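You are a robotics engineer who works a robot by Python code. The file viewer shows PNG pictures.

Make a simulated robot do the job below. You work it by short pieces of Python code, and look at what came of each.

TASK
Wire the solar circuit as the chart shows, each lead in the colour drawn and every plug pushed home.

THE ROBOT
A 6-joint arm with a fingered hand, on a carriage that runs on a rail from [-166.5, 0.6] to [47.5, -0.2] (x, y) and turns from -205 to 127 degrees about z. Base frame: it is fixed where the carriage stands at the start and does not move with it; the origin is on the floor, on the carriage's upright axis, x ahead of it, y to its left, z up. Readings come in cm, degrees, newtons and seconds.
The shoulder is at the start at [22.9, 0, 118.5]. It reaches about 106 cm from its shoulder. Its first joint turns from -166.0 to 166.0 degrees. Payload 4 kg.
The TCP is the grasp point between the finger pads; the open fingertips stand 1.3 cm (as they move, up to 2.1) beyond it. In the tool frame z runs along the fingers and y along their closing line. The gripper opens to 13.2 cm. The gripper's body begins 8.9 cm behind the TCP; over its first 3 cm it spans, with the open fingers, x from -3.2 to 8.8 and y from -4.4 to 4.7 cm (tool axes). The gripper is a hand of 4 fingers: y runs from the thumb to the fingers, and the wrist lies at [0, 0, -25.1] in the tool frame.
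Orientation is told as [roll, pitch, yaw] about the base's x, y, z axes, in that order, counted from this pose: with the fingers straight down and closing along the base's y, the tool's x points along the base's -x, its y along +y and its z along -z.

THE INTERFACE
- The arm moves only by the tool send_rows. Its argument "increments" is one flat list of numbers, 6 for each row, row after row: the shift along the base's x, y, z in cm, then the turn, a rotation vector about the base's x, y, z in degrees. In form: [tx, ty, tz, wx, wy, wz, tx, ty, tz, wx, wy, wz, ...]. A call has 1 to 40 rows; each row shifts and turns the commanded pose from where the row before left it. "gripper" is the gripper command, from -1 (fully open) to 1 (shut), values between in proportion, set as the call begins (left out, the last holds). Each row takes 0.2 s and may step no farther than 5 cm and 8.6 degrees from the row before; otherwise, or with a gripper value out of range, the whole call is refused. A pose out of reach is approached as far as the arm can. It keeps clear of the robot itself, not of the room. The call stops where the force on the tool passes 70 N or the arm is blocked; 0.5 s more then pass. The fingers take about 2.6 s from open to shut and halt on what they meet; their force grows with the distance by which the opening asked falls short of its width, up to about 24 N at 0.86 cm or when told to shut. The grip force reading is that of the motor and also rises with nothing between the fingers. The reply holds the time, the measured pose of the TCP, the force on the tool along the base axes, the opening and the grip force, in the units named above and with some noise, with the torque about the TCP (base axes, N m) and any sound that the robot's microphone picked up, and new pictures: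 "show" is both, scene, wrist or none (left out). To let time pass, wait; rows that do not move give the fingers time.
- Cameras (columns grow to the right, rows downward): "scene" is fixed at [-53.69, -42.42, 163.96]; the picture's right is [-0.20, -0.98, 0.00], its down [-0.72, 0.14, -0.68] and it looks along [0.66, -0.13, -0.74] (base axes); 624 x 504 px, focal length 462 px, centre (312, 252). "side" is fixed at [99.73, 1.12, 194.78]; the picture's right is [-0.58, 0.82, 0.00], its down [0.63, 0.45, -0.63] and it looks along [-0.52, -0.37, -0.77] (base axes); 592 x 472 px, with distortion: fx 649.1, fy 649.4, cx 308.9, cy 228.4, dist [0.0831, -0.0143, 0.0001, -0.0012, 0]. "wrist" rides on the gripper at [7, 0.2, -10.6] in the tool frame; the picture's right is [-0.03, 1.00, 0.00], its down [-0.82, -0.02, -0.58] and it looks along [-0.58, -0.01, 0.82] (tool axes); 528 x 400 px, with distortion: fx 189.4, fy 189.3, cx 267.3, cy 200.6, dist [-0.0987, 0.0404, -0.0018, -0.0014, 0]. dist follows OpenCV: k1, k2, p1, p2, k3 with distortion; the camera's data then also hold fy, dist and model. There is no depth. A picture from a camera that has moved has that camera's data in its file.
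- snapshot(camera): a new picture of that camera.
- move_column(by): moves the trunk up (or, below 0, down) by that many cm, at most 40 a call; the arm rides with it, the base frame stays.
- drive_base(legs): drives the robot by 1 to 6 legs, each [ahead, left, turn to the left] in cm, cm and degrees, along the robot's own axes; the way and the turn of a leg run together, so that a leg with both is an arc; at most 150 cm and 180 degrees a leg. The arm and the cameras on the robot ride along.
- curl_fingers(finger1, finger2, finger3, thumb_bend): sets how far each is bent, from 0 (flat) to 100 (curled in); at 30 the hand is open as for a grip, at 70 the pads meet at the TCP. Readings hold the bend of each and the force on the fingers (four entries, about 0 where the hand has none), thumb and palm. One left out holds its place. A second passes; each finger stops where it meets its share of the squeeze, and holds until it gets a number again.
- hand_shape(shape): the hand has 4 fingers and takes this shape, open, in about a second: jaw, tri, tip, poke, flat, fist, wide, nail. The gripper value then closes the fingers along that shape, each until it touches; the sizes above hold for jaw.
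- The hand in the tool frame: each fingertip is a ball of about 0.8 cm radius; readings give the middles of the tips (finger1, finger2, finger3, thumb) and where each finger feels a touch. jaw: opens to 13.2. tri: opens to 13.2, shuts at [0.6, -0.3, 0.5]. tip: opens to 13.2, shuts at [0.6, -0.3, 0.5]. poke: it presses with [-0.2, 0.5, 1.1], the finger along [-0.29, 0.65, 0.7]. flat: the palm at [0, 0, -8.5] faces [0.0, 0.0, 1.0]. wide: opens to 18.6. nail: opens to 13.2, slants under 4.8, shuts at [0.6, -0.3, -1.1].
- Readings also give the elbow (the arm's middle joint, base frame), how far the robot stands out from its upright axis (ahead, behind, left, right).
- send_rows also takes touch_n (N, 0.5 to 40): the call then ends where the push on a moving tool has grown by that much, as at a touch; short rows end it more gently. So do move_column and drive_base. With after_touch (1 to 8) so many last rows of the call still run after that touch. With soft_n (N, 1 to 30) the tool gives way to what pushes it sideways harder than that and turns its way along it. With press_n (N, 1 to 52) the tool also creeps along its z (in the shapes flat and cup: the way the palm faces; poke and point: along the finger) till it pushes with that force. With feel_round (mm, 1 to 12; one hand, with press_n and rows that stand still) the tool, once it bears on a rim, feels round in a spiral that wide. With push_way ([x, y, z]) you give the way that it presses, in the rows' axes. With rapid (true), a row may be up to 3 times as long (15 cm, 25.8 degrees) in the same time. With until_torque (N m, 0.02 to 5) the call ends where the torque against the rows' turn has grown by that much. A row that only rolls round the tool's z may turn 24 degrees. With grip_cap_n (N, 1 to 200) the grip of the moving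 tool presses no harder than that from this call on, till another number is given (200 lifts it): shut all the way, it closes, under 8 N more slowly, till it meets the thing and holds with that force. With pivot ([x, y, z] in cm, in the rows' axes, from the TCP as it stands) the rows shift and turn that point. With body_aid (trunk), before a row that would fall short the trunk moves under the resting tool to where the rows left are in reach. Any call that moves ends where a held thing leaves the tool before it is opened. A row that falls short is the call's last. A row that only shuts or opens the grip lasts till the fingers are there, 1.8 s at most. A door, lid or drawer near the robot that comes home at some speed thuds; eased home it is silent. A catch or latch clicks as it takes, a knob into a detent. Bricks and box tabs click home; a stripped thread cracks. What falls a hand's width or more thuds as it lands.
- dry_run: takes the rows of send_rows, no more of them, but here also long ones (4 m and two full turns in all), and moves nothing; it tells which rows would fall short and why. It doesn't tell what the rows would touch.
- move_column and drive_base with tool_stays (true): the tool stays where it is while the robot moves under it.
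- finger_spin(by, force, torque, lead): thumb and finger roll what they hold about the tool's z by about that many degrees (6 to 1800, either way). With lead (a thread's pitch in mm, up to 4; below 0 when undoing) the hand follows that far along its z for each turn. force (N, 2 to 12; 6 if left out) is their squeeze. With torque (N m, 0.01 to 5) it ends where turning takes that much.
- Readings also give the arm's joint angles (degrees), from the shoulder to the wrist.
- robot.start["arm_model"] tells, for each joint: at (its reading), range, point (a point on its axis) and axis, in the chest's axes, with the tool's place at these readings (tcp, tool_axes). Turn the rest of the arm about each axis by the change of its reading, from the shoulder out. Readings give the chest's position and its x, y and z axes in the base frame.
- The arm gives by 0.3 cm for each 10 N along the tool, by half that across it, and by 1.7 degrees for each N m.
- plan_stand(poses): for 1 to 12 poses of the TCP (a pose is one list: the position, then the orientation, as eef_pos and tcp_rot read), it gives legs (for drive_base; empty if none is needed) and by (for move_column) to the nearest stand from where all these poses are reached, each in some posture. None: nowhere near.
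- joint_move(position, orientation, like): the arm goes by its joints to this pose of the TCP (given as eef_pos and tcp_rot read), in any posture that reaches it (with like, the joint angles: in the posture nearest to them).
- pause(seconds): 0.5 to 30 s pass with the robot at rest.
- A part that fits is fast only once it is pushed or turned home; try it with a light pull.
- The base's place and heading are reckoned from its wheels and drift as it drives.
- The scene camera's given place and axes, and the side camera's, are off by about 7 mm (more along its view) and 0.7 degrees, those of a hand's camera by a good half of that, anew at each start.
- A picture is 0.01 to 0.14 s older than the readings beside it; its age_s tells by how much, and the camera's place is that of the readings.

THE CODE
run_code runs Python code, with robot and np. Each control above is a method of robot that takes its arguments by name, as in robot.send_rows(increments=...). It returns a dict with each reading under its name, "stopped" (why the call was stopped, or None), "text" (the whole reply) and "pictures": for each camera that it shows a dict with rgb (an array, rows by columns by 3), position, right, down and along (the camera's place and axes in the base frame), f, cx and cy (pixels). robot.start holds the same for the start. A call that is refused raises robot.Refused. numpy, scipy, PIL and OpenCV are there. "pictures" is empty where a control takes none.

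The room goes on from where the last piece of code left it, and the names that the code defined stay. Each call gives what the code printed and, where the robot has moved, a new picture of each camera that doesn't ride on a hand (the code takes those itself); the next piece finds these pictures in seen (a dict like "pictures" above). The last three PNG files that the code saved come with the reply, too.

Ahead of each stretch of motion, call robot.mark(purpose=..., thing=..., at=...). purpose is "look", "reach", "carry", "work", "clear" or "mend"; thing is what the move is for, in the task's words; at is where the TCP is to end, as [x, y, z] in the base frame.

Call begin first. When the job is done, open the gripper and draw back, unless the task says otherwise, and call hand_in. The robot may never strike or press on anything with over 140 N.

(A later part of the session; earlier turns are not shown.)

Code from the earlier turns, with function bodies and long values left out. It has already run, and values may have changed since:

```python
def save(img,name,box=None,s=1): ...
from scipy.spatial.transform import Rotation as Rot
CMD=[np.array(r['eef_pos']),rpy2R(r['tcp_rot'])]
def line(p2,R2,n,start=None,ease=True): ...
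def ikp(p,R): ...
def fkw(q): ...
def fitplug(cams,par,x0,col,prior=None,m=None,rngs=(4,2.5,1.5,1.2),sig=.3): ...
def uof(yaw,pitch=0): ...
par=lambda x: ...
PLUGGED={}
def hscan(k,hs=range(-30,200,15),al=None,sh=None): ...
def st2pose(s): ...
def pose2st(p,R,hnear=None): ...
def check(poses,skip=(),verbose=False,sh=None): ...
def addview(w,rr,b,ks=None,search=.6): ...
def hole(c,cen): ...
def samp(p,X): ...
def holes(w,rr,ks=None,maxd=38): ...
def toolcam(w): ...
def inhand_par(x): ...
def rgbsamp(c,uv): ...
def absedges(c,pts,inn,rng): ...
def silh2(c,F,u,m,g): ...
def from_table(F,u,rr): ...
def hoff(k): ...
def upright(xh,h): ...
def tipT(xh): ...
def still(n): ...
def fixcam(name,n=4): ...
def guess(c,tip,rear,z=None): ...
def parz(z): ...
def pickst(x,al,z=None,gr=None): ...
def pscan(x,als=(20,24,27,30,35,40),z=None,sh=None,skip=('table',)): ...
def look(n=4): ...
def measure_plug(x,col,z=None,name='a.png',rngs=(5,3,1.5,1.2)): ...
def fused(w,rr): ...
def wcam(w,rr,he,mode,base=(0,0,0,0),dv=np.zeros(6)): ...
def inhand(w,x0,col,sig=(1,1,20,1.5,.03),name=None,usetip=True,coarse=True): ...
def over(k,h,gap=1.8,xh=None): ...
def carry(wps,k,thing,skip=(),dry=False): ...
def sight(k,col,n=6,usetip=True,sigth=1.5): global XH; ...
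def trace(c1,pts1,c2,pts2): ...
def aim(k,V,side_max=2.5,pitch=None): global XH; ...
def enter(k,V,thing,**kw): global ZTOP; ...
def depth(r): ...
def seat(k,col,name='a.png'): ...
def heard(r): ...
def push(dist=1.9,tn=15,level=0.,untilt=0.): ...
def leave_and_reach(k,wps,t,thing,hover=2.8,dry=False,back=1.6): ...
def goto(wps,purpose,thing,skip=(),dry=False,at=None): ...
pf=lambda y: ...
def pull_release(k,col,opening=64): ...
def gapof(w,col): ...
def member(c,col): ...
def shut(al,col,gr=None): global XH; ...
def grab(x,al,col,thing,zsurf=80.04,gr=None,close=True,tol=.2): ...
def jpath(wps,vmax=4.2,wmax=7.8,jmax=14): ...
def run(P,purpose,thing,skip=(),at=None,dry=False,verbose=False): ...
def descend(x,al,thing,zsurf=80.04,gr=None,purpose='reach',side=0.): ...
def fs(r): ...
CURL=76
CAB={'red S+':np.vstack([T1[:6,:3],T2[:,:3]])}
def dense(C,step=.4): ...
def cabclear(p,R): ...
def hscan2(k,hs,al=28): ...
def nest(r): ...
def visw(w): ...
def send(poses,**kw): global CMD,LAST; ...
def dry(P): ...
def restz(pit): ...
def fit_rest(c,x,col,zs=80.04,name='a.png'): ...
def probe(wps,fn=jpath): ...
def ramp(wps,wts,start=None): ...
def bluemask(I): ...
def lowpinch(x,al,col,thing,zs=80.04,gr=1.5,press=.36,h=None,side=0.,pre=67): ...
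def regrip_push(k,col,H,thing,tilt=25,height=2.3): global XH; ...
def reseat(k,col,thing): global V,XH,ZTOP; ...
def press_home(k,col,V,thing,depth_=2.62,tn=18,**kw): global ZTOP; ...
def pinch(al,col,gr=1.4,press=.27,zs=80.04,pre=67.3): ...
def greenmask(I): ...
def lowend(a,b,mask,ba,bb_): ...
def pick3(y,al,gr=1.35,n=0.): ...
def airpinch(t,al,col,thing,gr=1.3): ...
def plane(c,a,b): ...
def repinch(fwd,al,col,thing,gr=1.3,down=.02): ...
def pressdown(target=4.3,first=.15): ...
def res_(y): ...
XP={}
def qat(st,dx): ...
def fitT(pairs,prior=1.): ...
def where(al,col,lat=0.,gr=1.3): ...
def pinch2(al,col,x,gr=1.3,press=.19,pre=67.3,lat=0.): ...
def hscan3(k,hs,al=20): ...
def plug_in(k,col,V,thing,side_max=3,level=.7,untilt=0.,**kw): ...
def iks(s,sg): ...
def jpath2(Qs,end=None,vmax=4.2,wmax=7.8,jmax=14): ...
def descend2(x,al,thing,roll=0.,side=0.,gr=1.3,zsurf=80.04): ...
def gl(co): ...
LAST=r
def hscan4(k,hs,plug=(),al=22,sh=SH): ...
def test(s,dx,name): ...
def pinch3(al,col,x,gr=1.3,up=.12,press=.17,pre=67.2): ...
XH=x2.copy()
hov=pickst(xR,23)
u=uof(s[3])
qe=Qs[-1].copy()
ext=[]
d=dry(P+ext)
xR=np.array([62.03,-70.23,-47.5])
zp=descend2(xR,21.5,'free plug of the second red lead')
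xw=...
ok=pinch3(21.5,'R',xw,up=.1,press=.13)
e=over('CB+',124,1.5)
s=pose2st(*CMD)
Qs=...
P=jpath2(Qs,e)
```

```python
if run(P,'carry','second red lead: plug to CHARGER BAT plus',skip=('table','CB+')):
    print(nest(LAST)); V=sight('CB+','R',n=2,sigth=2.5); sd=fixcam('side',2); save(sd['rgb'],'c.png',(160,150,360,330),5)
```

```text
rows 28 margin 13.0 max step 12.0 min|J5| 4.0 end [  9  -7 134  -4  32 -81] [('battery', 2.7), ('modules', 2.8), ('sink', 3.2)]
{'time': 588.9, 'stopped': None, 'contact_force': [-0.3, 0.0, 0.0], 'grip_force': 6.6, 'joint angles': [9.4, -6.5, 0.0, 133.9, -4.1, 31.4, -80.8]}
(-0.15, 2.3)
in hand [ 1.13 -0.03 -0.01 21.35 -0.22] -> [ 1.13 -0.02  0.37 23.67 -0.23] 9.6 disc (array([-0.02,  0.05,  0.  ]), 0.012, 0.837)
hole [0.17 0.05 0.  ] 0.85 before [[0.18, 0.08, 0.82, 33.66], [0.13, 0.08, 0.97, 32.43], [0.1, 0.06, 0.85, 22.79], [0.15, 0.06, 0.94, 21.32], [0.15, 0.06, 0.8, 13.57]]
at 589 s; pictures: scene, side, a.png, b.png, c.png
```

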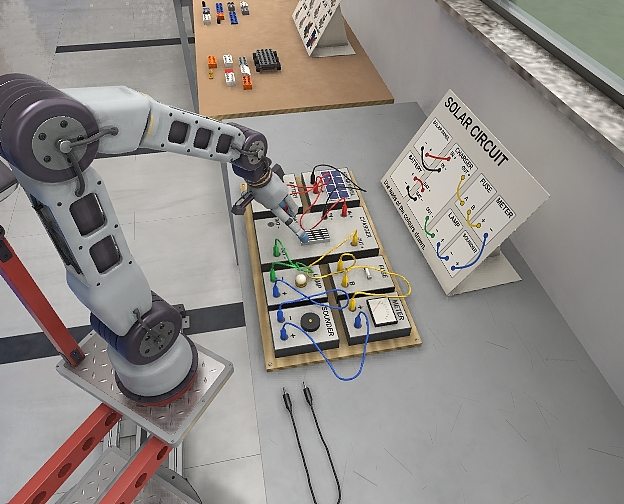

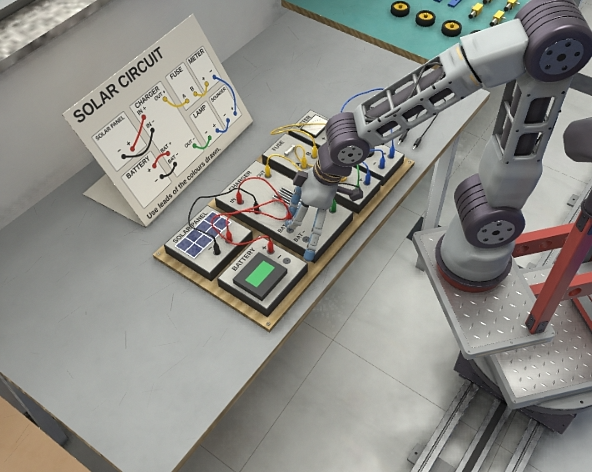

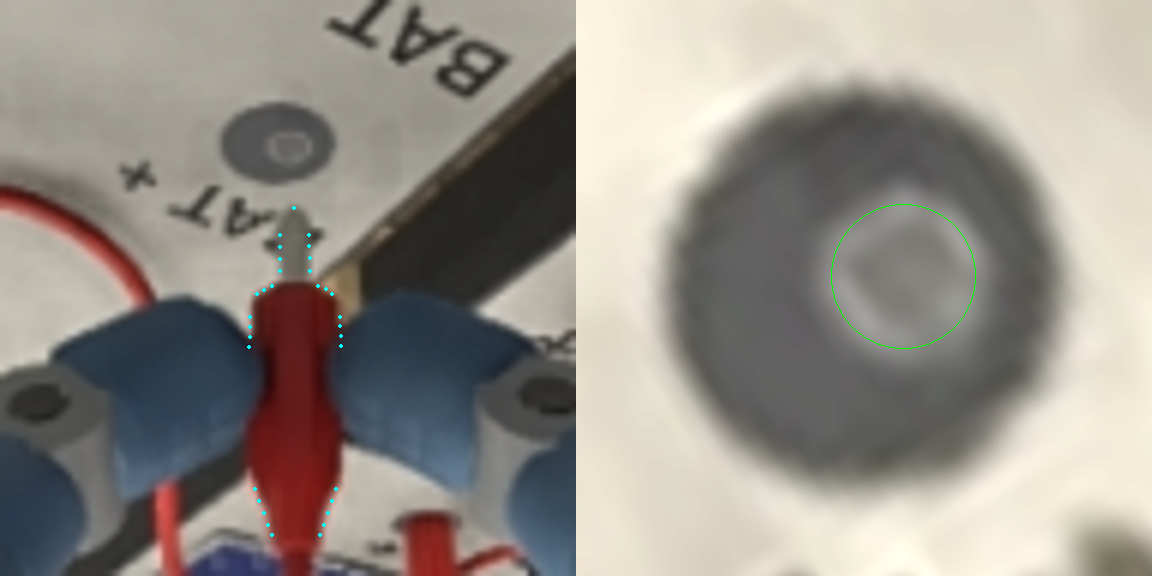

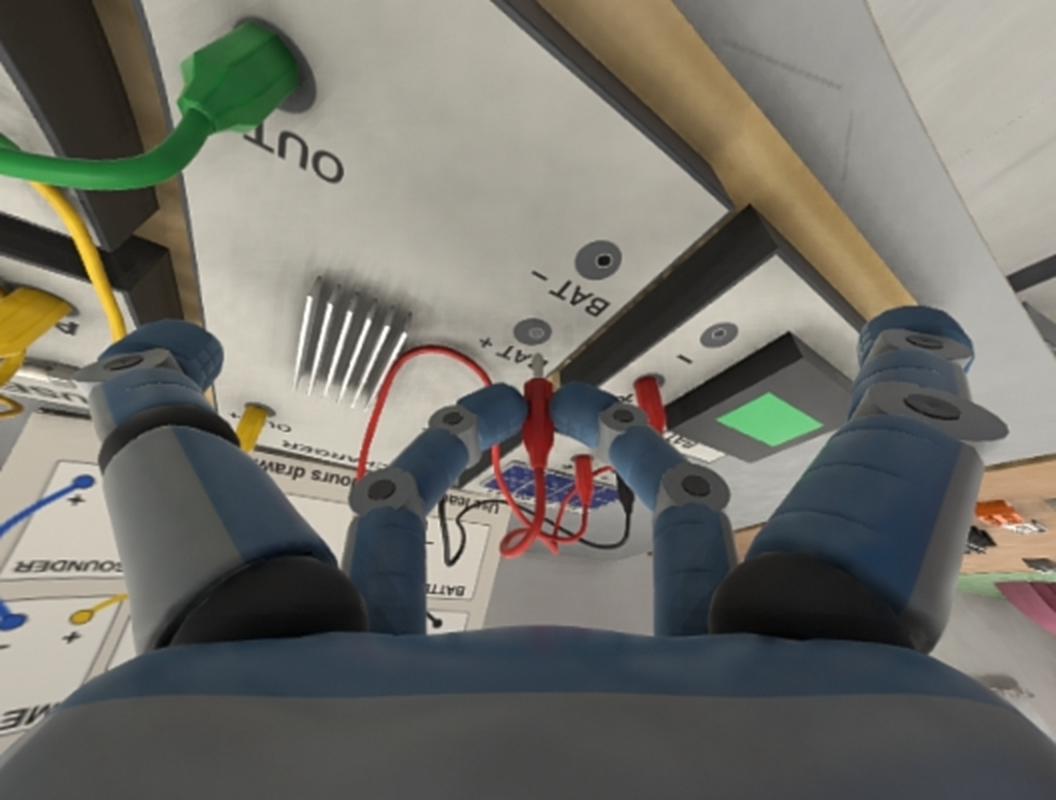

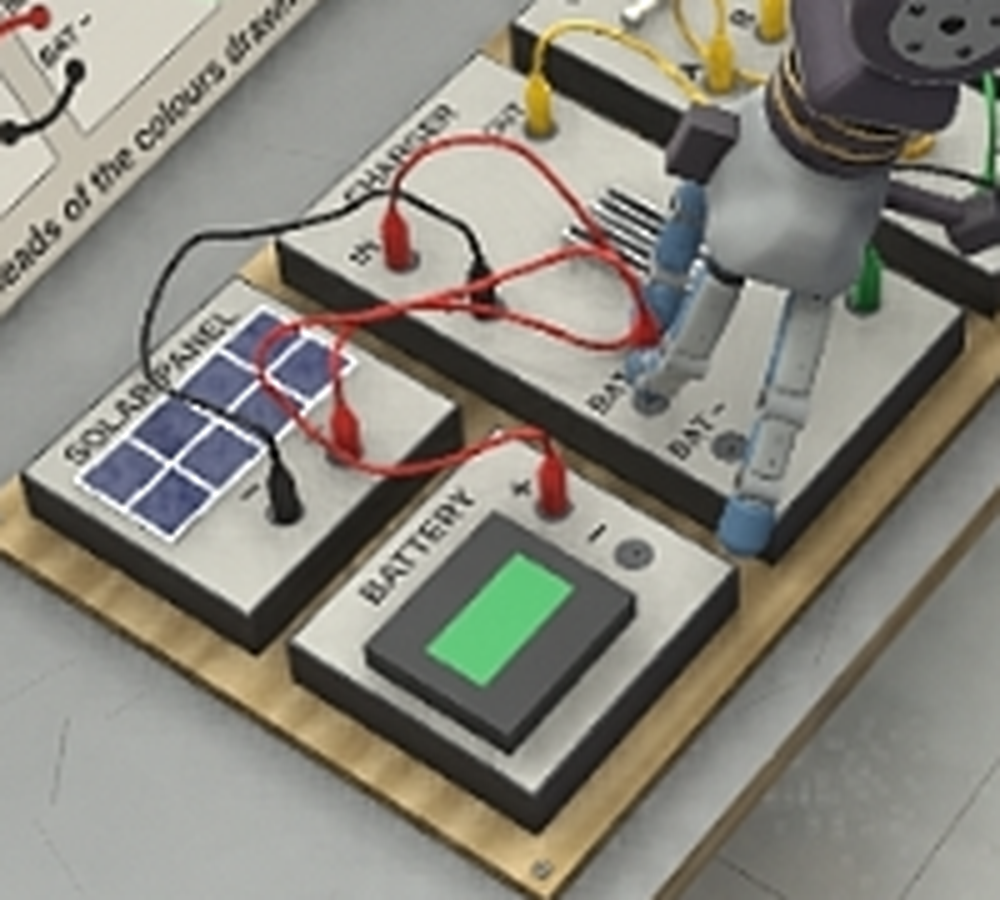

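```python
holes(V['w'],V['rr'],['B-','CB-'])
ok=plug_in('CB+','R',V,'second red lead: plug into CHARGER BAT plus'); print(ok,list(PLUGGED))
sc=fixcam('scene'); sd=fixcam('side'); save(sc['rgb'],'b.png',(240,300,420,504),5); save(sd['rgb'],'c.png',(160,150,360,330),5)
```

```text
shift [-0.06 -0.01 -1.39] turn [-2.15 -1.    0.01]
depth 0.66 stopped True F [0.1, -0.2, -2.5] fingers [0.0, 6.6, 6.6, 0.1, 0.0, 0.0] []
(591.6, [0.1, -0.2, -2.5], [6.6, 6.6], [[-1.74, 1.14, 0.49], [-1.79, -1.16, 0.49]], [[-1.83, 0.59, 0.52], [-1.78, -0.71, 0.5]], [68.0, 68.0])
depth 1.89 stopped False F [-0.7, 1.5, 14.1] fingers [0.0, 10.6, 10.1, 0.0, 0.0, 0.1] ['heard: snap']
None
(593.5, [-0.7, 1.5, 14.1], [10.6, 10.1], [[-1.78, 1.07, 0.36], [-1.81, -1.06, 0.32]], [[-1.68, 0.58, 0.54], [-1.82, -0.58, 0.52]], [69.0, 69.0])
in hand [ 0.93 -0.02  0.03 22.78 -0.25] body front [ 0.29  0.01 -0.08]
pull [0.07, -0.73, -2.52] []
pull [-0.59, 0.41, -4.7] []
in hand [ 1.23 -0.05 -0.37 22.   -0.25] body front [0.19 0.08 0.04]
released [0.1, 0.0, 0.1, 0.0, 0.0, 0.0]
True ['S+', 'IN+', 'S-', 'FA', 'O+', 'N-', 'L+', 'O-', 'L-', 'IN-', 'M+', 'FB', 'M-', 'N+', 'B+', 'CB+']
at 597 s; pictures: scene, side, a.png, b.png, c.png
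```

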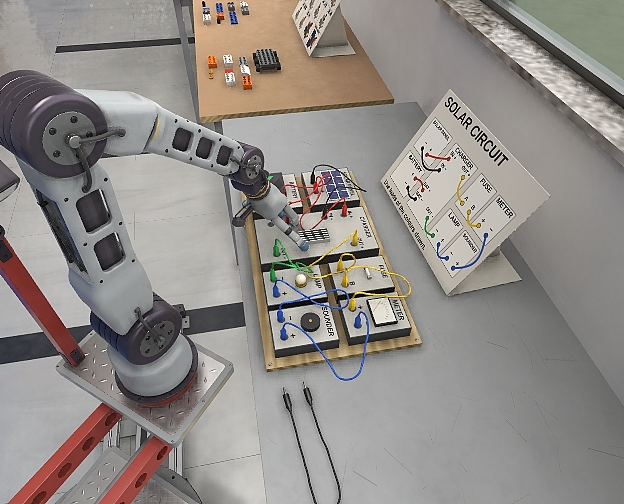

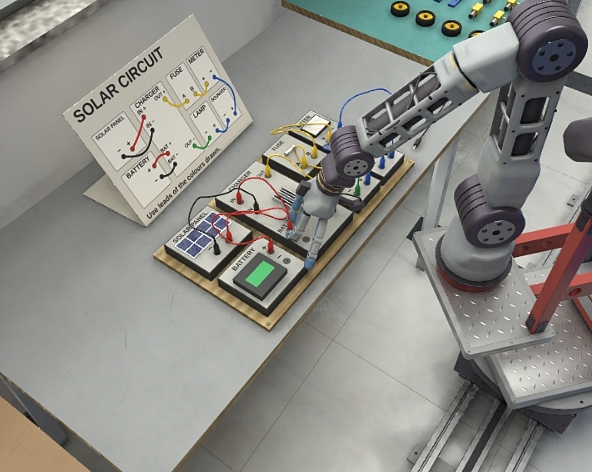

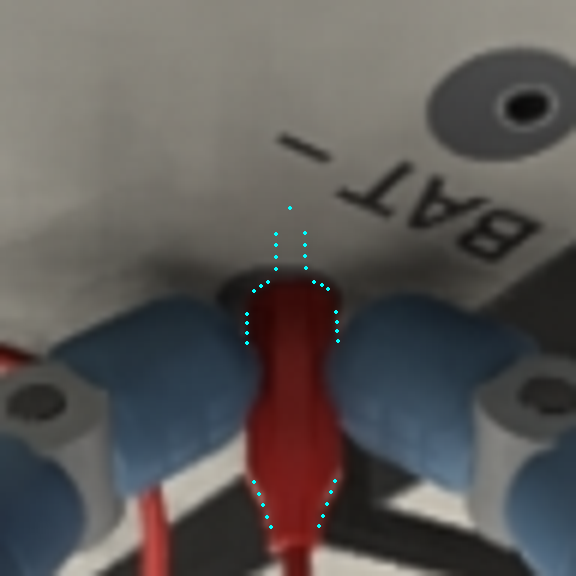

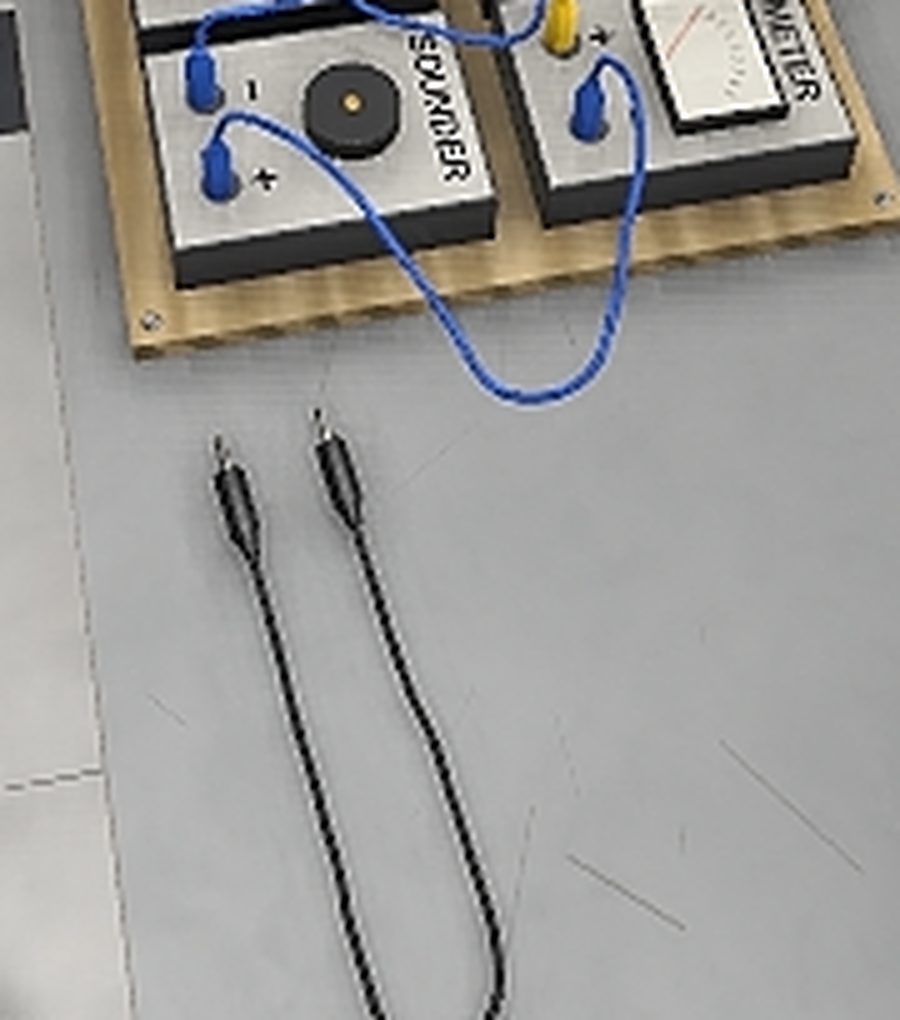

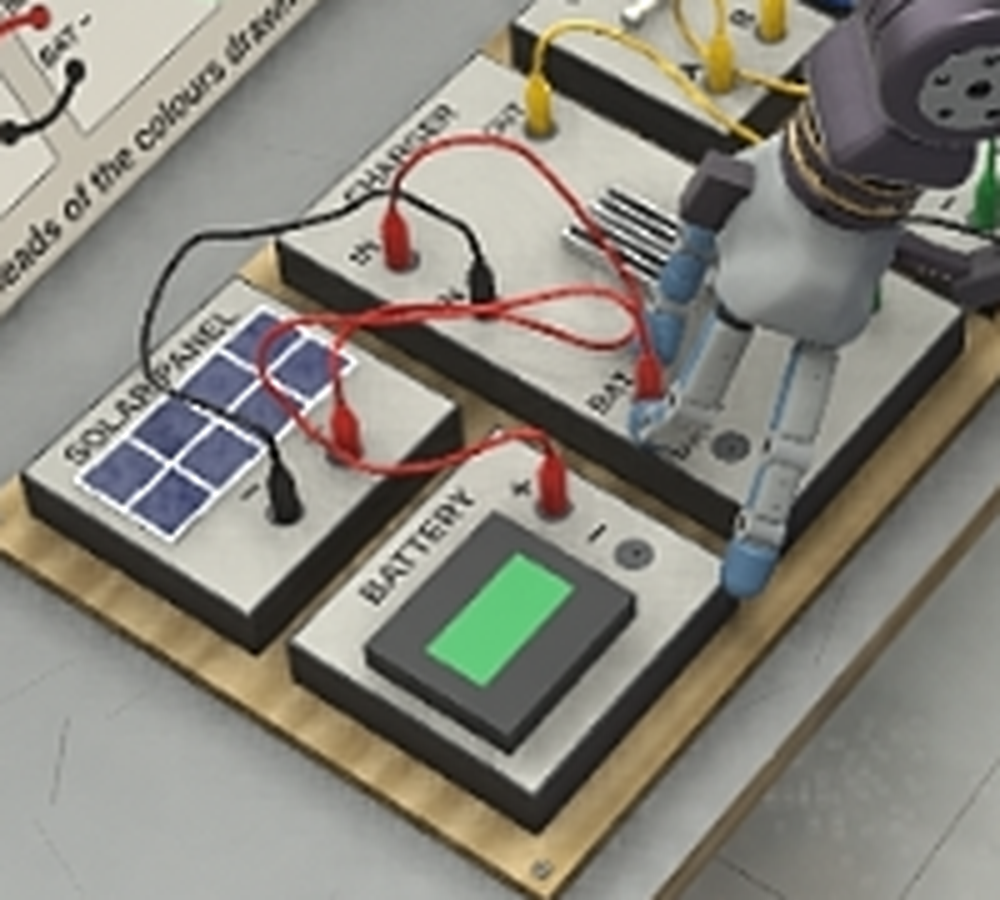

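```python
xK,s_=fitplug([sc],par,XP['K1'],'K'); xK2,s_=fitplug([sc],par,XP['K2'],'K'); print(xK,xK2)
CAB['green']=np.array([[19.1,-50,87.6],[18.7,-50.2,89.7],[16.9,-50.9,89.8],[15.9,-51.9,86.7],[13,-53,87],[12.3,-52,92],[12,-50.5,95.5],[11.8,-48.8,93],[11.8,-48.3,87.6]])
CAB['r2']=np.array([[36.4,-54.3,87.6],[37,-55,89.5],[40,-58,89],[42,-62,89],[41,-67,90],[37,-66,91],[32,-60,91],[29.7,-56,90.3],[29.2,-54.4,87.6]])
hov=pickst(xK,21); hov[:3]+=-uof(xK[2])*4.2+[0,0,2.6]
s=pose2st(*CMD); u=uof(s[3])
P=jpath([[*(s[:3]+u*.9+[0,0,3]),123,21],[26,-55,96.5,112,12],[12,-59,101,85,-3],[-8,-58,99,48,-25],[-20.5,-50,92,17,-55],hov],jmax=11)
check(P,skip=('CB+',),verbose=True); print([min((v[0],k) for k,v in cabclear(*p).items()) for p in P]); print(dry(P))
print(cabclear(*st2pose(pickst(xK,20)))['b2'])
```

```text
[-13.38 -46.63   6.84] [-12.95 -50.64   5.02]
[ 29.11 -53.5   87.62 123.49  22.43] [  9  -7 136  -6  29 -78] [('plug O-', 2.6), ('sink', 2.6)]
[ 28.47 -53.38  90.41 121.12  18.05] [  9  -8 131  -5  40 -78] [('plug O-', 4.5), ('sink', 5.5)]
[ 27.32 -54.36  94.   116.03  14.47] [ 11  -8 124  -4  50 -75] [('plug O-', 7.2), ('plug B+', 8.6)]
[ 25.21 -55.24  97.35 110.23  10.77] [ 14  -8 118  -3  60 -74] [('plug B+', 10.6), ('plug O-', 10.7)]
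[ 22.   -56.41  99.17 103.68   6.91] [ 19  -8 114  -2  67 -73] [('plug B+', 12.3), ('plug L-', 12.4)]
[ 18.48 -57.59 100.14  96.96   3.33] [ 25  -6 111  -1  72 -72] [('plug L+', 13.5), ('plug L-', 13.9)]
[ 14.84 -58.52 100.71  90.21  -0.19] [ 31  -5 108   0  77 -72] [('plug FA', 14.1), ('plug L+', 14.4)]
[ 11.2  -59.1  101.07  83.52  -3.81] [ 37  -3 106   1  81 -72] [('plug FB', 14.3), ('plug N-', 14.4)]
[  7.56 -59.52 101.28  76.78  -7.33] [ 43  -2 104   3  85 -71] [('plug FA', 14.1), ('plug FB', 14.6)]
[  3.86 -59.81 101.26  69.99 -10.8 ] [ 50   0 102   4  88 -71] [('plug FB', 14.0), ('plug FA', 14.2)]
[  0.16 -59.81 100.98  63.28 -14.41] [ 56   2 100   5  91 -70] [('plug M+', 13.8), ('plug FA', 13.8)]
[ -3.42 -59.41 100.39  56.76 -18.36] [ 62   5  99   7  93 -70] [('plug M+', 13.0), ('plug M-', 13.2)]
[ -6.7  -58.54  99.49  50.59 -22.81] [ 68   7  99   8  96 -70] [('plug M-', 12.0), ('plug M+', 12.7)]
[ -9.5  -57.23  98.38  44.88 -27.84] [ 74  10  98  10  98 -70] [('plug M-', 11.7), ('plug M+', 11.8)]
[-12.01 -55.68  97.37  39.39 -33.08] [ 79  12  98  11 101 -70] [('plug M-', 10.9), ('plug M+', 11.8)]
[-14.29 -54.07  96.42  34.02 -38.42] [ 85  15  98  13 103 -70] [('plug M-', 10.8), ('plug M+', 12.8)]
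[-16.39 -52.5   95.41  28.69 -43.81] [ 90  17  98  15 106 -70] [('plug M-', 11.5), ('plug M+', 14.3)]
[-18.36 -51.11  94.15  23.33 -49.15] [ 95  20  98  17 108 -70] [('plug M-', 12.9), ('modules', 14.6)]
[-20.25 -50.09  92.33  17.78 -54.32] [ 99  24  98  19 109 -70] [('table', 12.9), ('plug M-', 14.5)]
[-20.86 -49.12  89.09  12.82 -60.04] [103  28 101  21 108 -71] [('table', 9.4), ('modules', 14.1)]
[-19.68 -47.86  85.28   8.81 -66.16] [105  32 105  24 105 -73] [('table', 5.3), ('modules', 12.2)]
[-18.84 -47.29  83.44   6.84 -69.  ] [106  34 108  25 104 -74] [('table', 3.4), ('board', 10.9)]
rows 22 margin 6.0 max step 11.0 min|J5| 29.0 end [106  34 108  25 104 -74] [('plug O-', 2.6), ('sink', 2.6), ('modules', 2.8)]
[(0.5, 'r2'), (1.9, 'r2'), (3.5, 'r2'), (4.9, 'green'), (5.8, 'green'), (7.7, 'green'), (8.6, 'green'), (9.4, 'green'), (10.4, 'green'), (10.7, 'y2'), (10.3, 'b2'), (9.0, 'b2'), (7.7, 'b2'), (7.0, 'b2'), (5.9, 'b2'), (5.2, 'b2'), (4.3, 'b2'), (4.1, 'b2'), (4.4, 'b2'), (2.4, 'b2'), (0.5, 'b2'), (1.5, 'b2')]
['every row is in reach']
(2.6, [1.8, 8.4, -4.3])
at 597 s; pictures: scene, side
```

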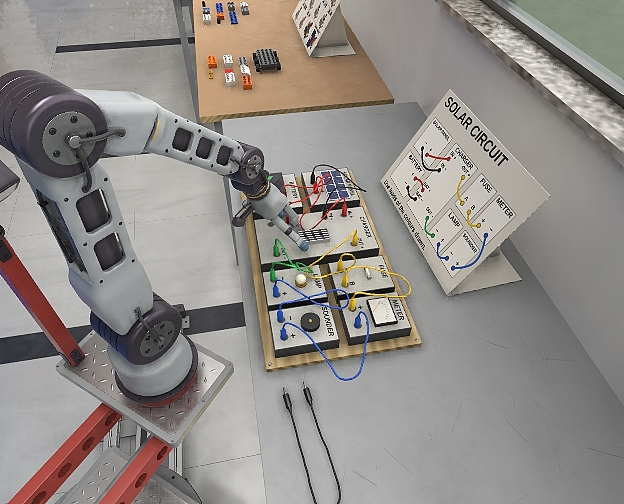

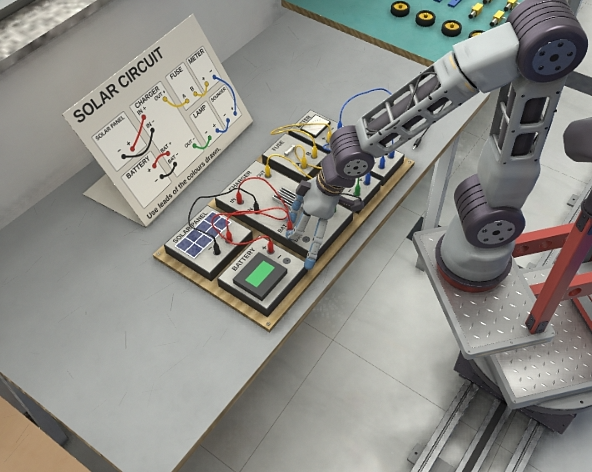

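```python
if run(P,'reach','second black lead: outer plug',skip=('CB+',),at=st2pose(pickst(xK,20))[0]):
    xK=measure_plug(xK,'K'); xK2=measure_plug(xK2,'K',name='b.png'); w,c=look(); out=fit_rest(c,xK,'K',name='b.png'); save(w['rgb'],'c.png',None,2)
```

```text
rows 22 margin 6.0 max step 11.0 min|J5| 29.0 end [106  34 108  25 104 -74] [('plug O-', 2.6), ('sink', 2.6), ('modules', 2.8)]
{'time': 601.3, 'stopped': None, 'contact_force': [-0.2, -0.3, 0.1], 'grip_force': 0.0, 'joint angles': [106.6, 34.5, 0.0, 107.4, 25.1, 103.7, -73.6]}
plug [-13.42 -46.68   6.28] cost 9.5
plug [-12.99 -50.68   4.69] cost 8.8
[(np.float64(8.7), 0, [-13.4, -46.68, 6.05]), (np.float64(10.7), -4, [-13.44, -46.69, 6.1]), (np.float64(19.6), -8, [-13.48, -46.64, 7.91]), (np.float64(25.3), -12, [-13.5, -46.62, 8.99]), (np.float64(26.3), -16, [-13.53, -46.73, 4.3])]
at 601 s; pictures: scene, side, a.png, b.png, c.png
```

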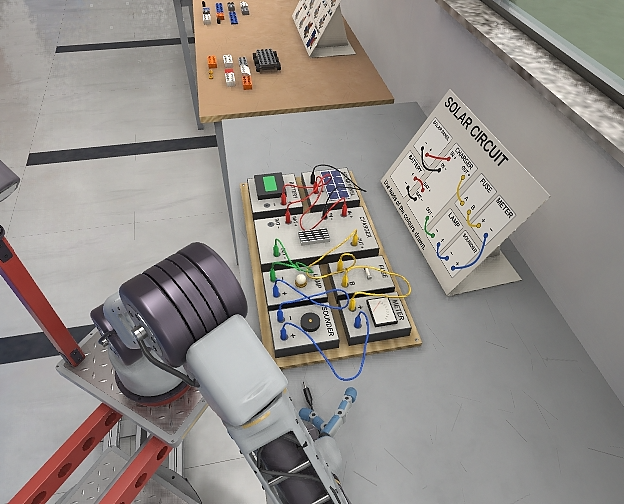

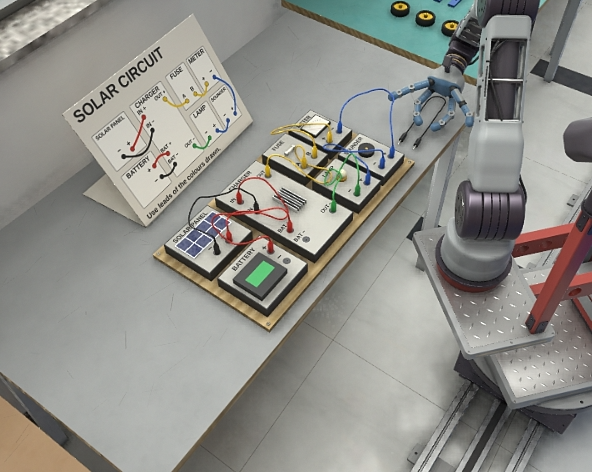

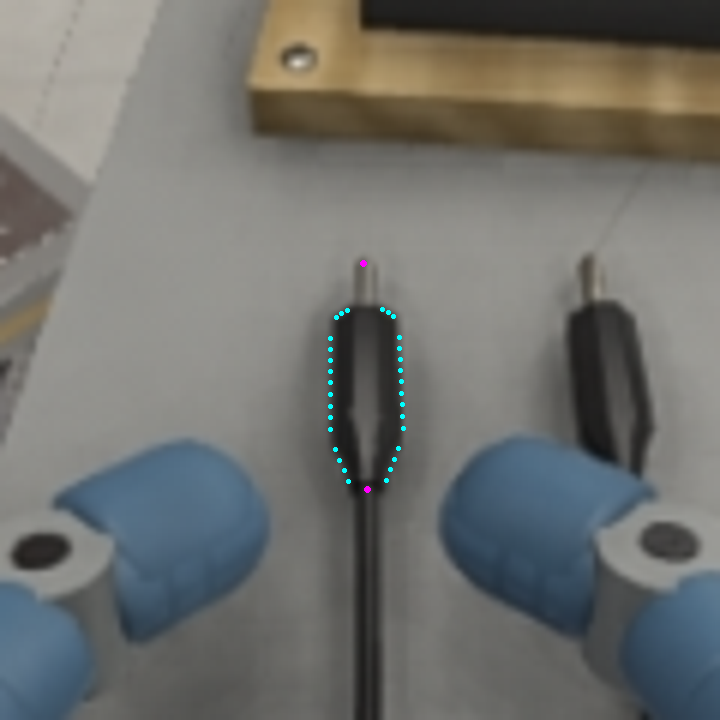

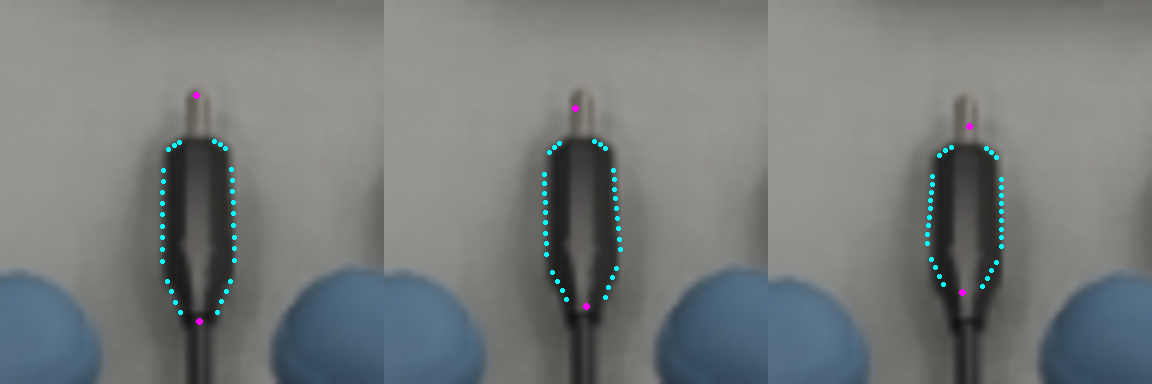

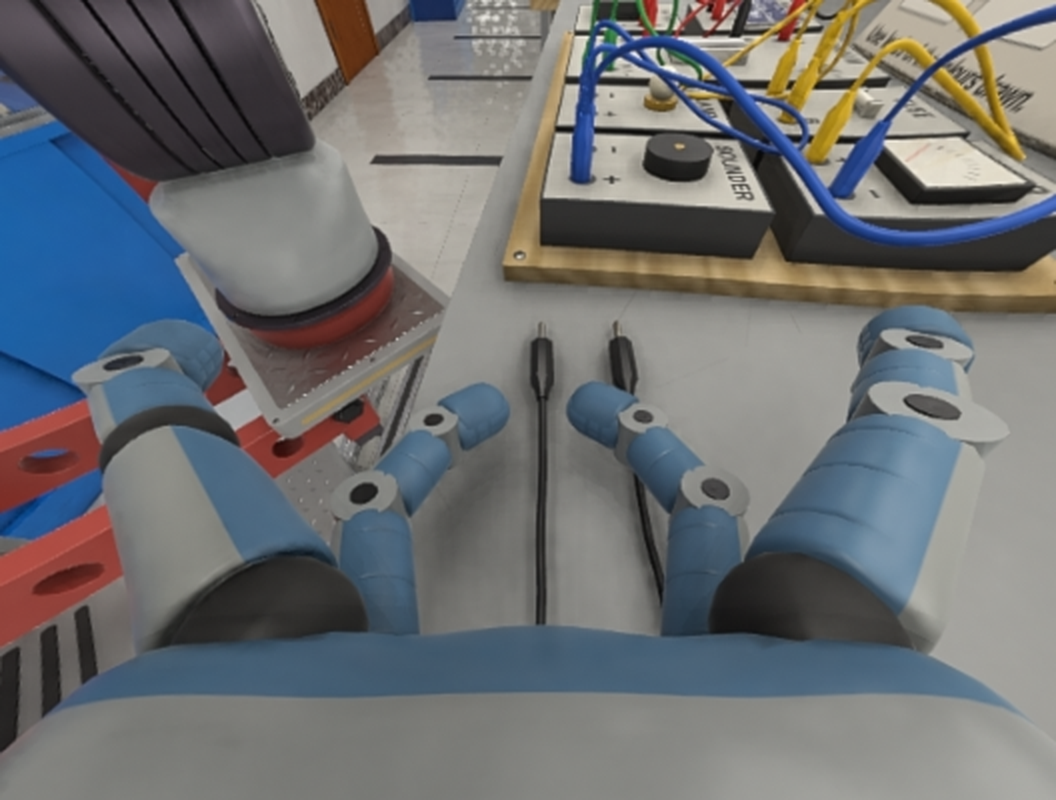

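```python
xK=np.array([-13.38,-46.68,6.2])
p,R=st2pose(pickst(xK,20,80.04,1.33)); robot.mark(purpose='reach',thing='second black lead: outer plug',at=list(map(float,p)))
w=robot.snapshot(camera='wrist')['pictures']['wrist']; pf_,Rf=fused(w,LAST); p=CMD[0]+p-pf_; R=R@Rf.T@CMD[1]; ey=R[:,1].copy(); ey[2]=0
P=line(p+[0,0,1.2]-ey*.25,R,5,ease=False)+[(p+[0,0,z_]-ey*a_,R) for z_,a_ in ((.8,.3),(.5,.42),(.3,.55),(.12,.6),(-.03,.58),(-.16,.56),(-.25,.56),(-.25,.56))]
r=send(P,touch_n=1.8); print(r['stopped'] is not None,fs(r))
w,c=look(2); print(pose2st(*w['fz'])); xw=where(20,'K',lat=.35); save(w['rgb'],'b.png',(150,130,390,330),4)
```

```text
True (605.0, [0.5, 0.1, 0.5], [0.3, 0.9], [[-1.82, 1.83, 0.47], [-1.71, -1.74, 0.46]], [None, [-2.39, -1.69, 1.33]], [64.0, 64.0])
[-14.7  -46.45  80.85   6.35 -69.76]
plug between the fingers [ 1.34  0.38  0.16 20.18 -0.25] 8.9
at 605 s; pictures: scene, side, a.png, b.png
```

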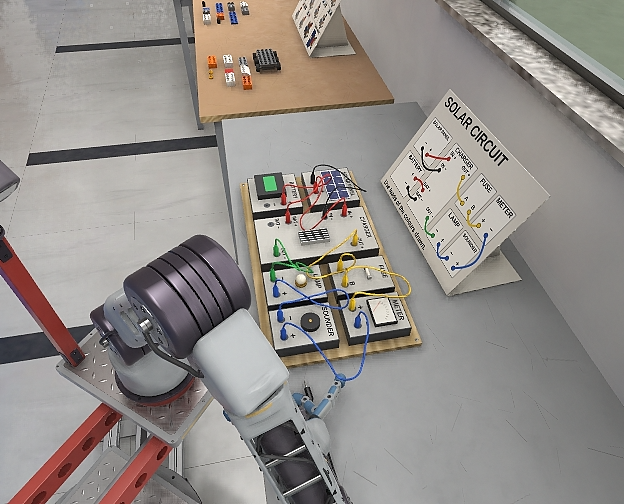

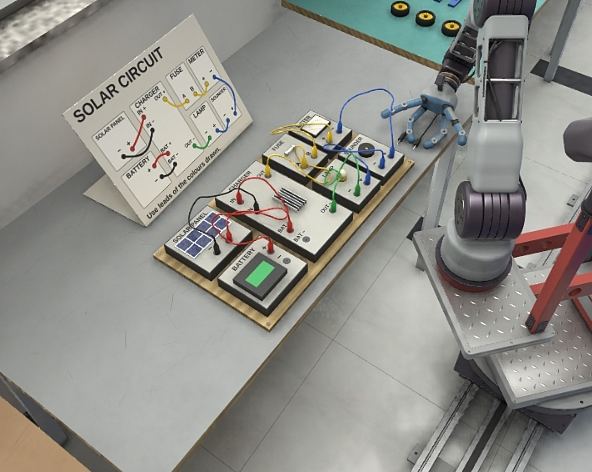

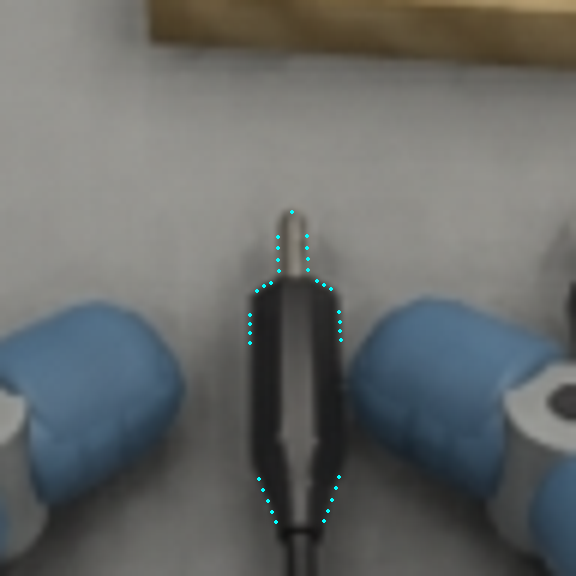

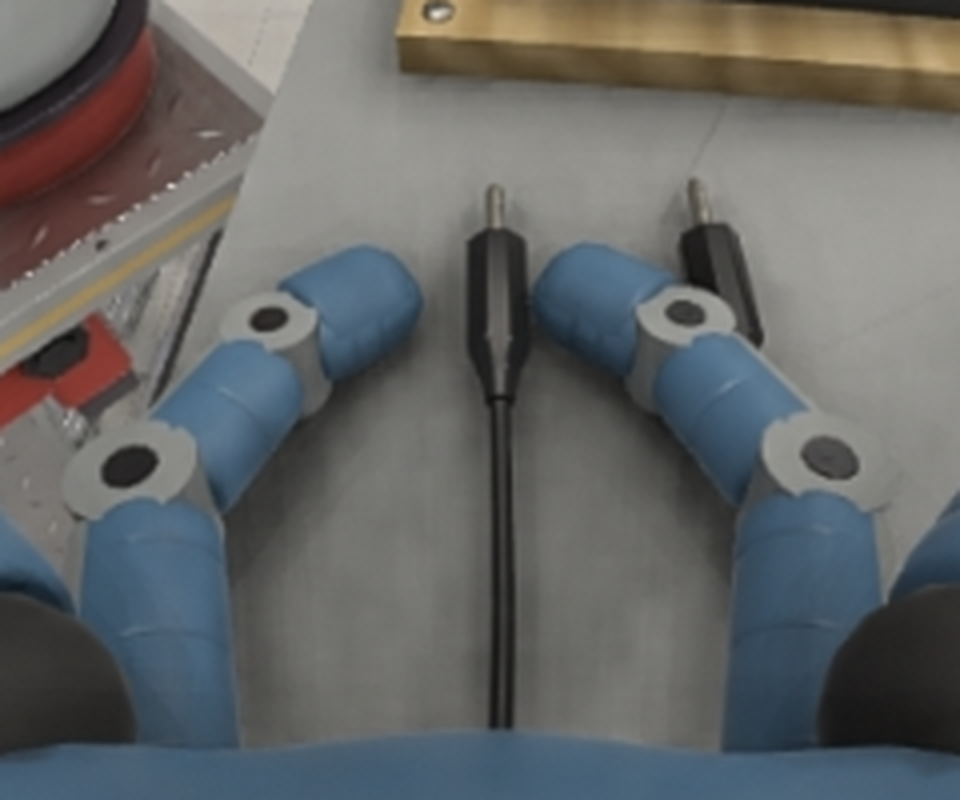

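```python
ok=pinch3(20,'K',xw,up=.1,press=.13); print(ok)
P=jpath([[-19.5,-47.2,83.6,7,-65],[-23,-49,92.5,16,-30],[-24,-53.5,104,42,6],[-23,-60,117,76,20],[-21,-66,128.5,100,25]],vmax=3.8)
check(P,skip=('table',),verbose=True); print([min((v[0],k) for k,v in cabclear(*p).items()) for p in P[:10]]); print(dry(P))
```

```text
light (606.7, [0.0, 0.0, -0.1], [0.3, 0.3], [[-1.79, 0.87, 0.34], [-1.71, -1.74, 0.46]], [[-1.95, 0.11, 0.4], [-1.68, -1.06, 0.41]], [70.0, 64.0])
LOPSIDED
False
[-16.38 -46.83  81.69   6.43 -68.67] [106  34 112  26  99 -75] [('board', 7.9), ('modules', 8.6)]
[-19.53 -47.19  83.62   7.03 -64.92] [106  32 107  24 102 -73] [('board', 11.3), ('modules', 11.7)]
[-20.78 -47.15  85.3    8.94 -57.81] [105  28 106  21 100 -71] [('board', 12.5), ('modules', 12.5)]
[-21.51 -47.51  87.03  10.63 -50.54] [104  24 106  18  98 -70] [('modules', 13.2), ('board', 13.4)]
[-22.09 -48.    88.88  12.31 -43.28] [102  20 105  16  96 -69] [('modules', 13.9), ('board', 14.5)]
[-22.59 -48.54  90.82  14.14 -36.06] [101  16 105  14  93 -69] [('modules', 14.8), ('plug M-', 15.6)]
[-23.07 -49.08  92.79  16.38 -28.95] [ 99  12 105  12  90 -68] [('modules', 15.8), ('plug M-', 16.0)]
[-23.48 -49.72  94.66  19.43 -22.12] [ 97   8 105   9  88 -69] [('plug M-', 16.4), ('modules', 16.8)]
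[-23.79 -50.47  96.55  23.04 -15.53] [ 95   5 104   7  85 -70] [('plug M-', 16.9), ('modules', 17.8)]
[-23.99 -51.27  98.53  27.09  -9.14] [ 93   2 104   4  82 -72] [('plug M-', 17.4), ('modules', 18.8)]
[-24.09 -52.1  100.58  31.55  -3.03] [ 91  -1 104   2  79 -74] [('plug M-', 18.1), ('modules', 20.0)]
[-24.07 -52.91 102.63  36.56   2.6 ] [ 89  -4 104   0  77 -76] [('plug M-', 18.9), ('modules', 21.1)]
[-24.   -53.57 104.09  42.92   6.1 ] [ 88  -5 104  -1  75 -81] [('plug M-', 19.4), ('plug N+', 21.3)]
[-23.97 -54.75 105.78  50.18   7.82] [ 88  -5 102   0  76 -89] [('plug M-', 20.5), ('plug N+', 22.3)]
[-23.87 -56.15 108.09  57.24  10.32] [ 88  -5  98   2  77 -96] [('plug M-', 22.3), ('plug N+', 23.9)]
[-23.68 -57.57 110.82  64.15  13.37] [  88   -5   95    4   78 -103] [('plug M-', 24.4), ('plug N+', 26.0)]
[-23.38 -58.94 113.97  70.83  16.84] [  88   -5   90    7   79 -110] [('plug M-', 26.8), ('plug N+', 28.3)]
[-22.93 -60.17 117.52  76.78  20.5 ] [  88   -5   86    9   80 -116] [('plug M-', 29.6), ('plug N+', 31.0)]
[-22.49 -61.62 120.94  82.48  22.89] [  88   -3   79   11   84 -121] [('plug M-', 32.5), ('plug M+', 33.8)]
[-22.04 -63.43 124.14  88.93  24.  ] [  88    1   70   14   89 -126] [('plug M-', 35.4), ('plug M+', 36.7)]
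[-21.41 -65.27 127.13  96.28  24.64] [  88    6   59   17   96 -130] [('plug M-', 38.3), ('plug M+', 39.5)]
[-21.  -66.  128.5 100.   25. ] [  88    9   53   19  100 -132] [('plug M-', 39.6), ('plug M+', 40.7)]
rows 22 margin 13.0 max step 11.0 min|J5| 75.0 end [  88    9   53   19  100 -132] [('board', 7.9), ('modules', 8.6), ('sounder', 11.7)]
[(2.0, 'b2'), (1.5, 'b2'), (0.9, 'b2'), (1.0, 'b2'), (2.0, 'b2'), (3.5, 'b2'), (5.1, 'b2'), (6.6, 'b2'), (8.0, 'b2'), (9.5, 'b2')]
['every row is in reach']
at 607 s; pictures: scene, side
```

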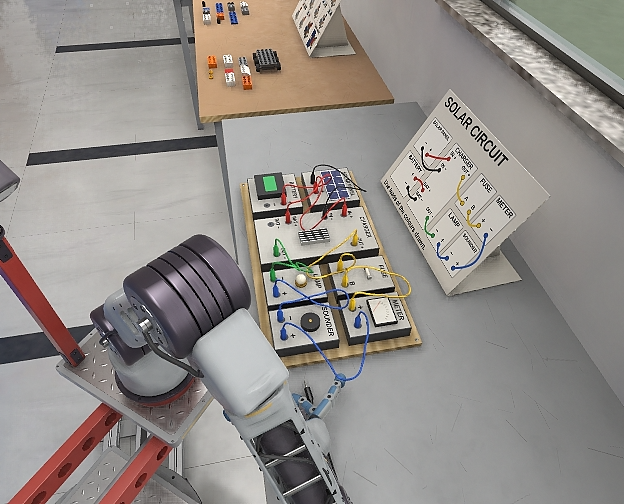

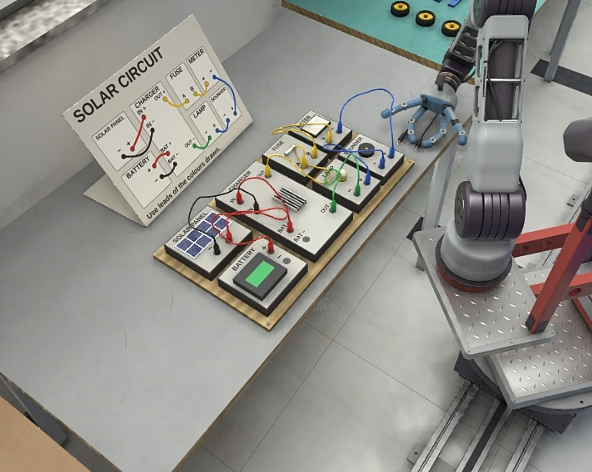

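```python
xw=where(20,'K',lat=-.45); w,c=look(2); print(pose2st(*w['fz']),pose2st(*CMD)); save(w['rgb'],'b.png',(150,130,390,330),4); print(CURL)
```

```text
plug between the fingers [ 1.27 -0.03 -5.32 20.24 -0.24] 10.0
[-14.71 -46.45  80.88   6.35 -69.75] [-14.74 -46.5   80.88   6.41 -69.8 ]
76
at 607 s; pictures: a.png, b.png
```

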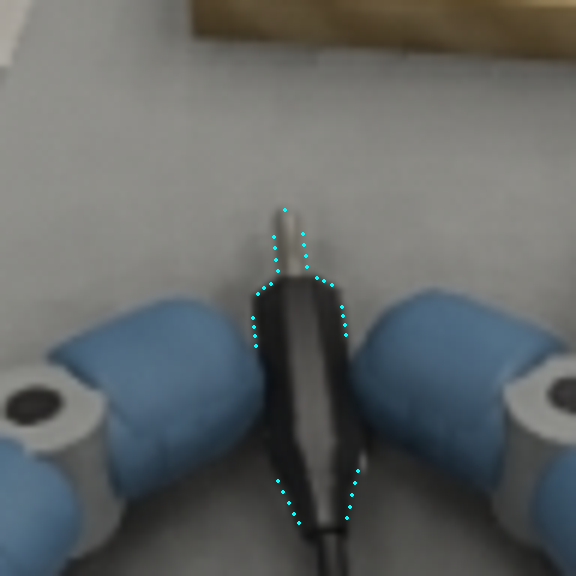

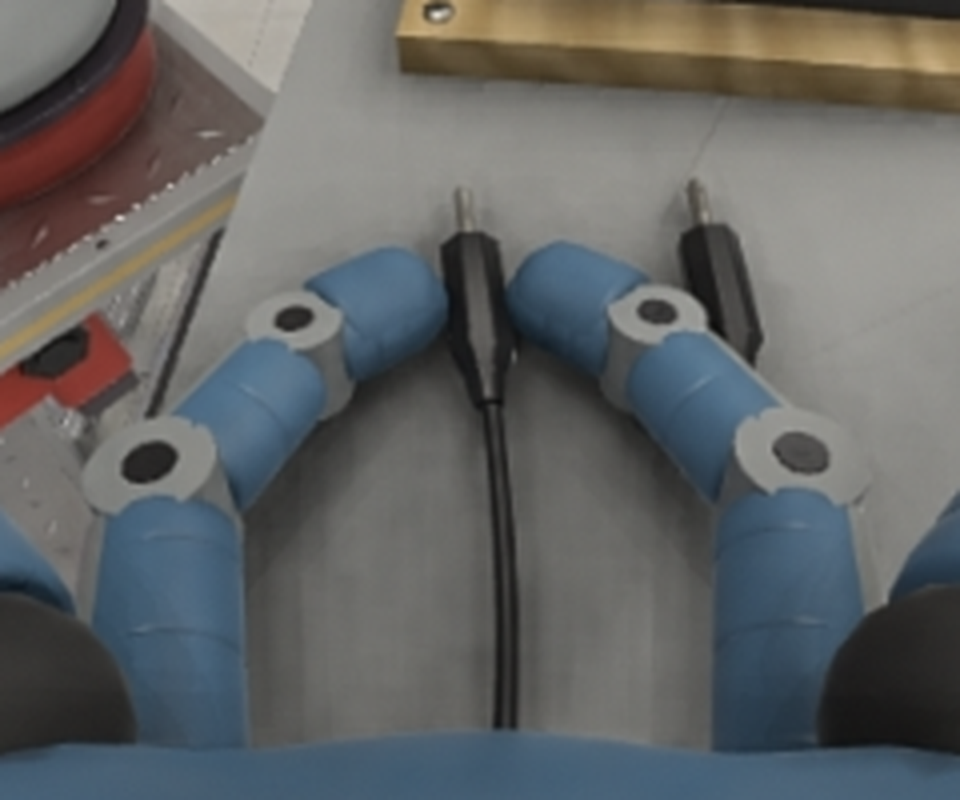

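```python
cc=[CMD[0].copy(),CMD[1].copy()]; r=send([(cc[0]-[0,0,.17*i/2],cc[1]) for i in (1,2,2,2)]); print('pressed',r['stopped'],r.get('mean force'),fs(r))
if not r['stopped']:
    if r['mean force'][2]<2.4:
        r=send([(CMD[0]-[0,0,float(np.clip((4.2-r['mean force'][2])/30,.05,.13))],CMD[1])]*3); print('pressed',r.get('mean force'),fs(r))
    XH[3]=20; ok=shut(20,'K',1.3); print(fs(LAST),nest(LAST)); XH[4]=-.22
```

```text
pressed stopped in row 4: the held thing left the tool; the commanded pose is now the measured one [0.42, -0.52, 1.44] (608.3, [0.0, 0.8, 1.9], [0.2, 1.9], [[-1.83, 1.37, 0.66], [-1.81, -1.44, 0.59]], [None, [-2.34, -1.28, 1.21]], [67.0, 66.0])
at 609 s; pictures: scene, side
```

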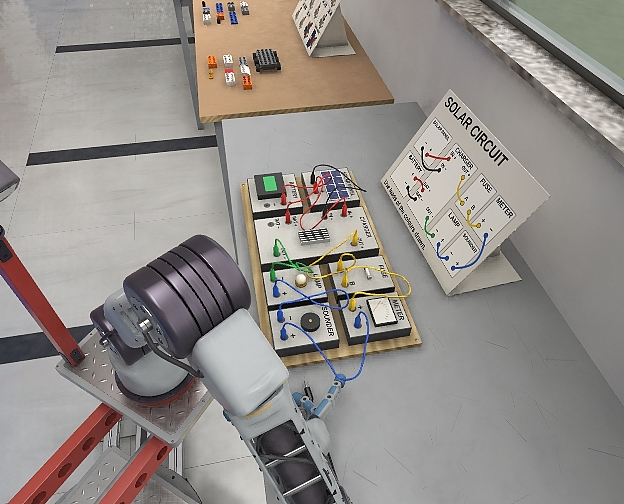

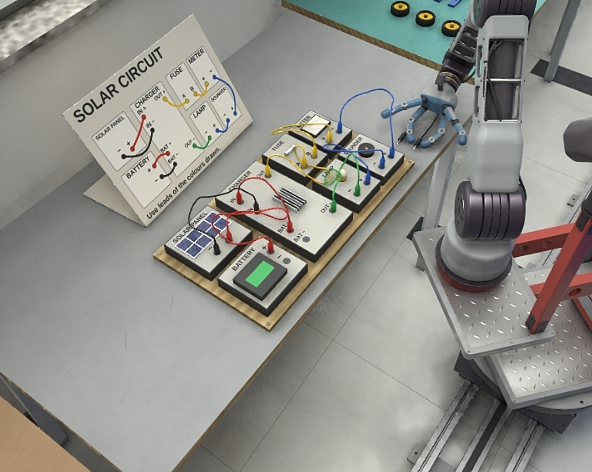

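```python
xw=where(20,'K',lat=0); w,c=look(2); print(pose2st(*w['fz']),pose2st(*CMD)); save(w['rgb'],'b.png',(150,130,390,330),4)
```

```text
plug between the fingers [ 1.08 -0.55 -1.27 20.   -0.24] 12.2
[-14.72 -46.45  80.84   6.35 -69.74] [-14.77 -46.49  80.79   6.41 -69.8 ]
at 609 s; pictures: a.png, b.png
```

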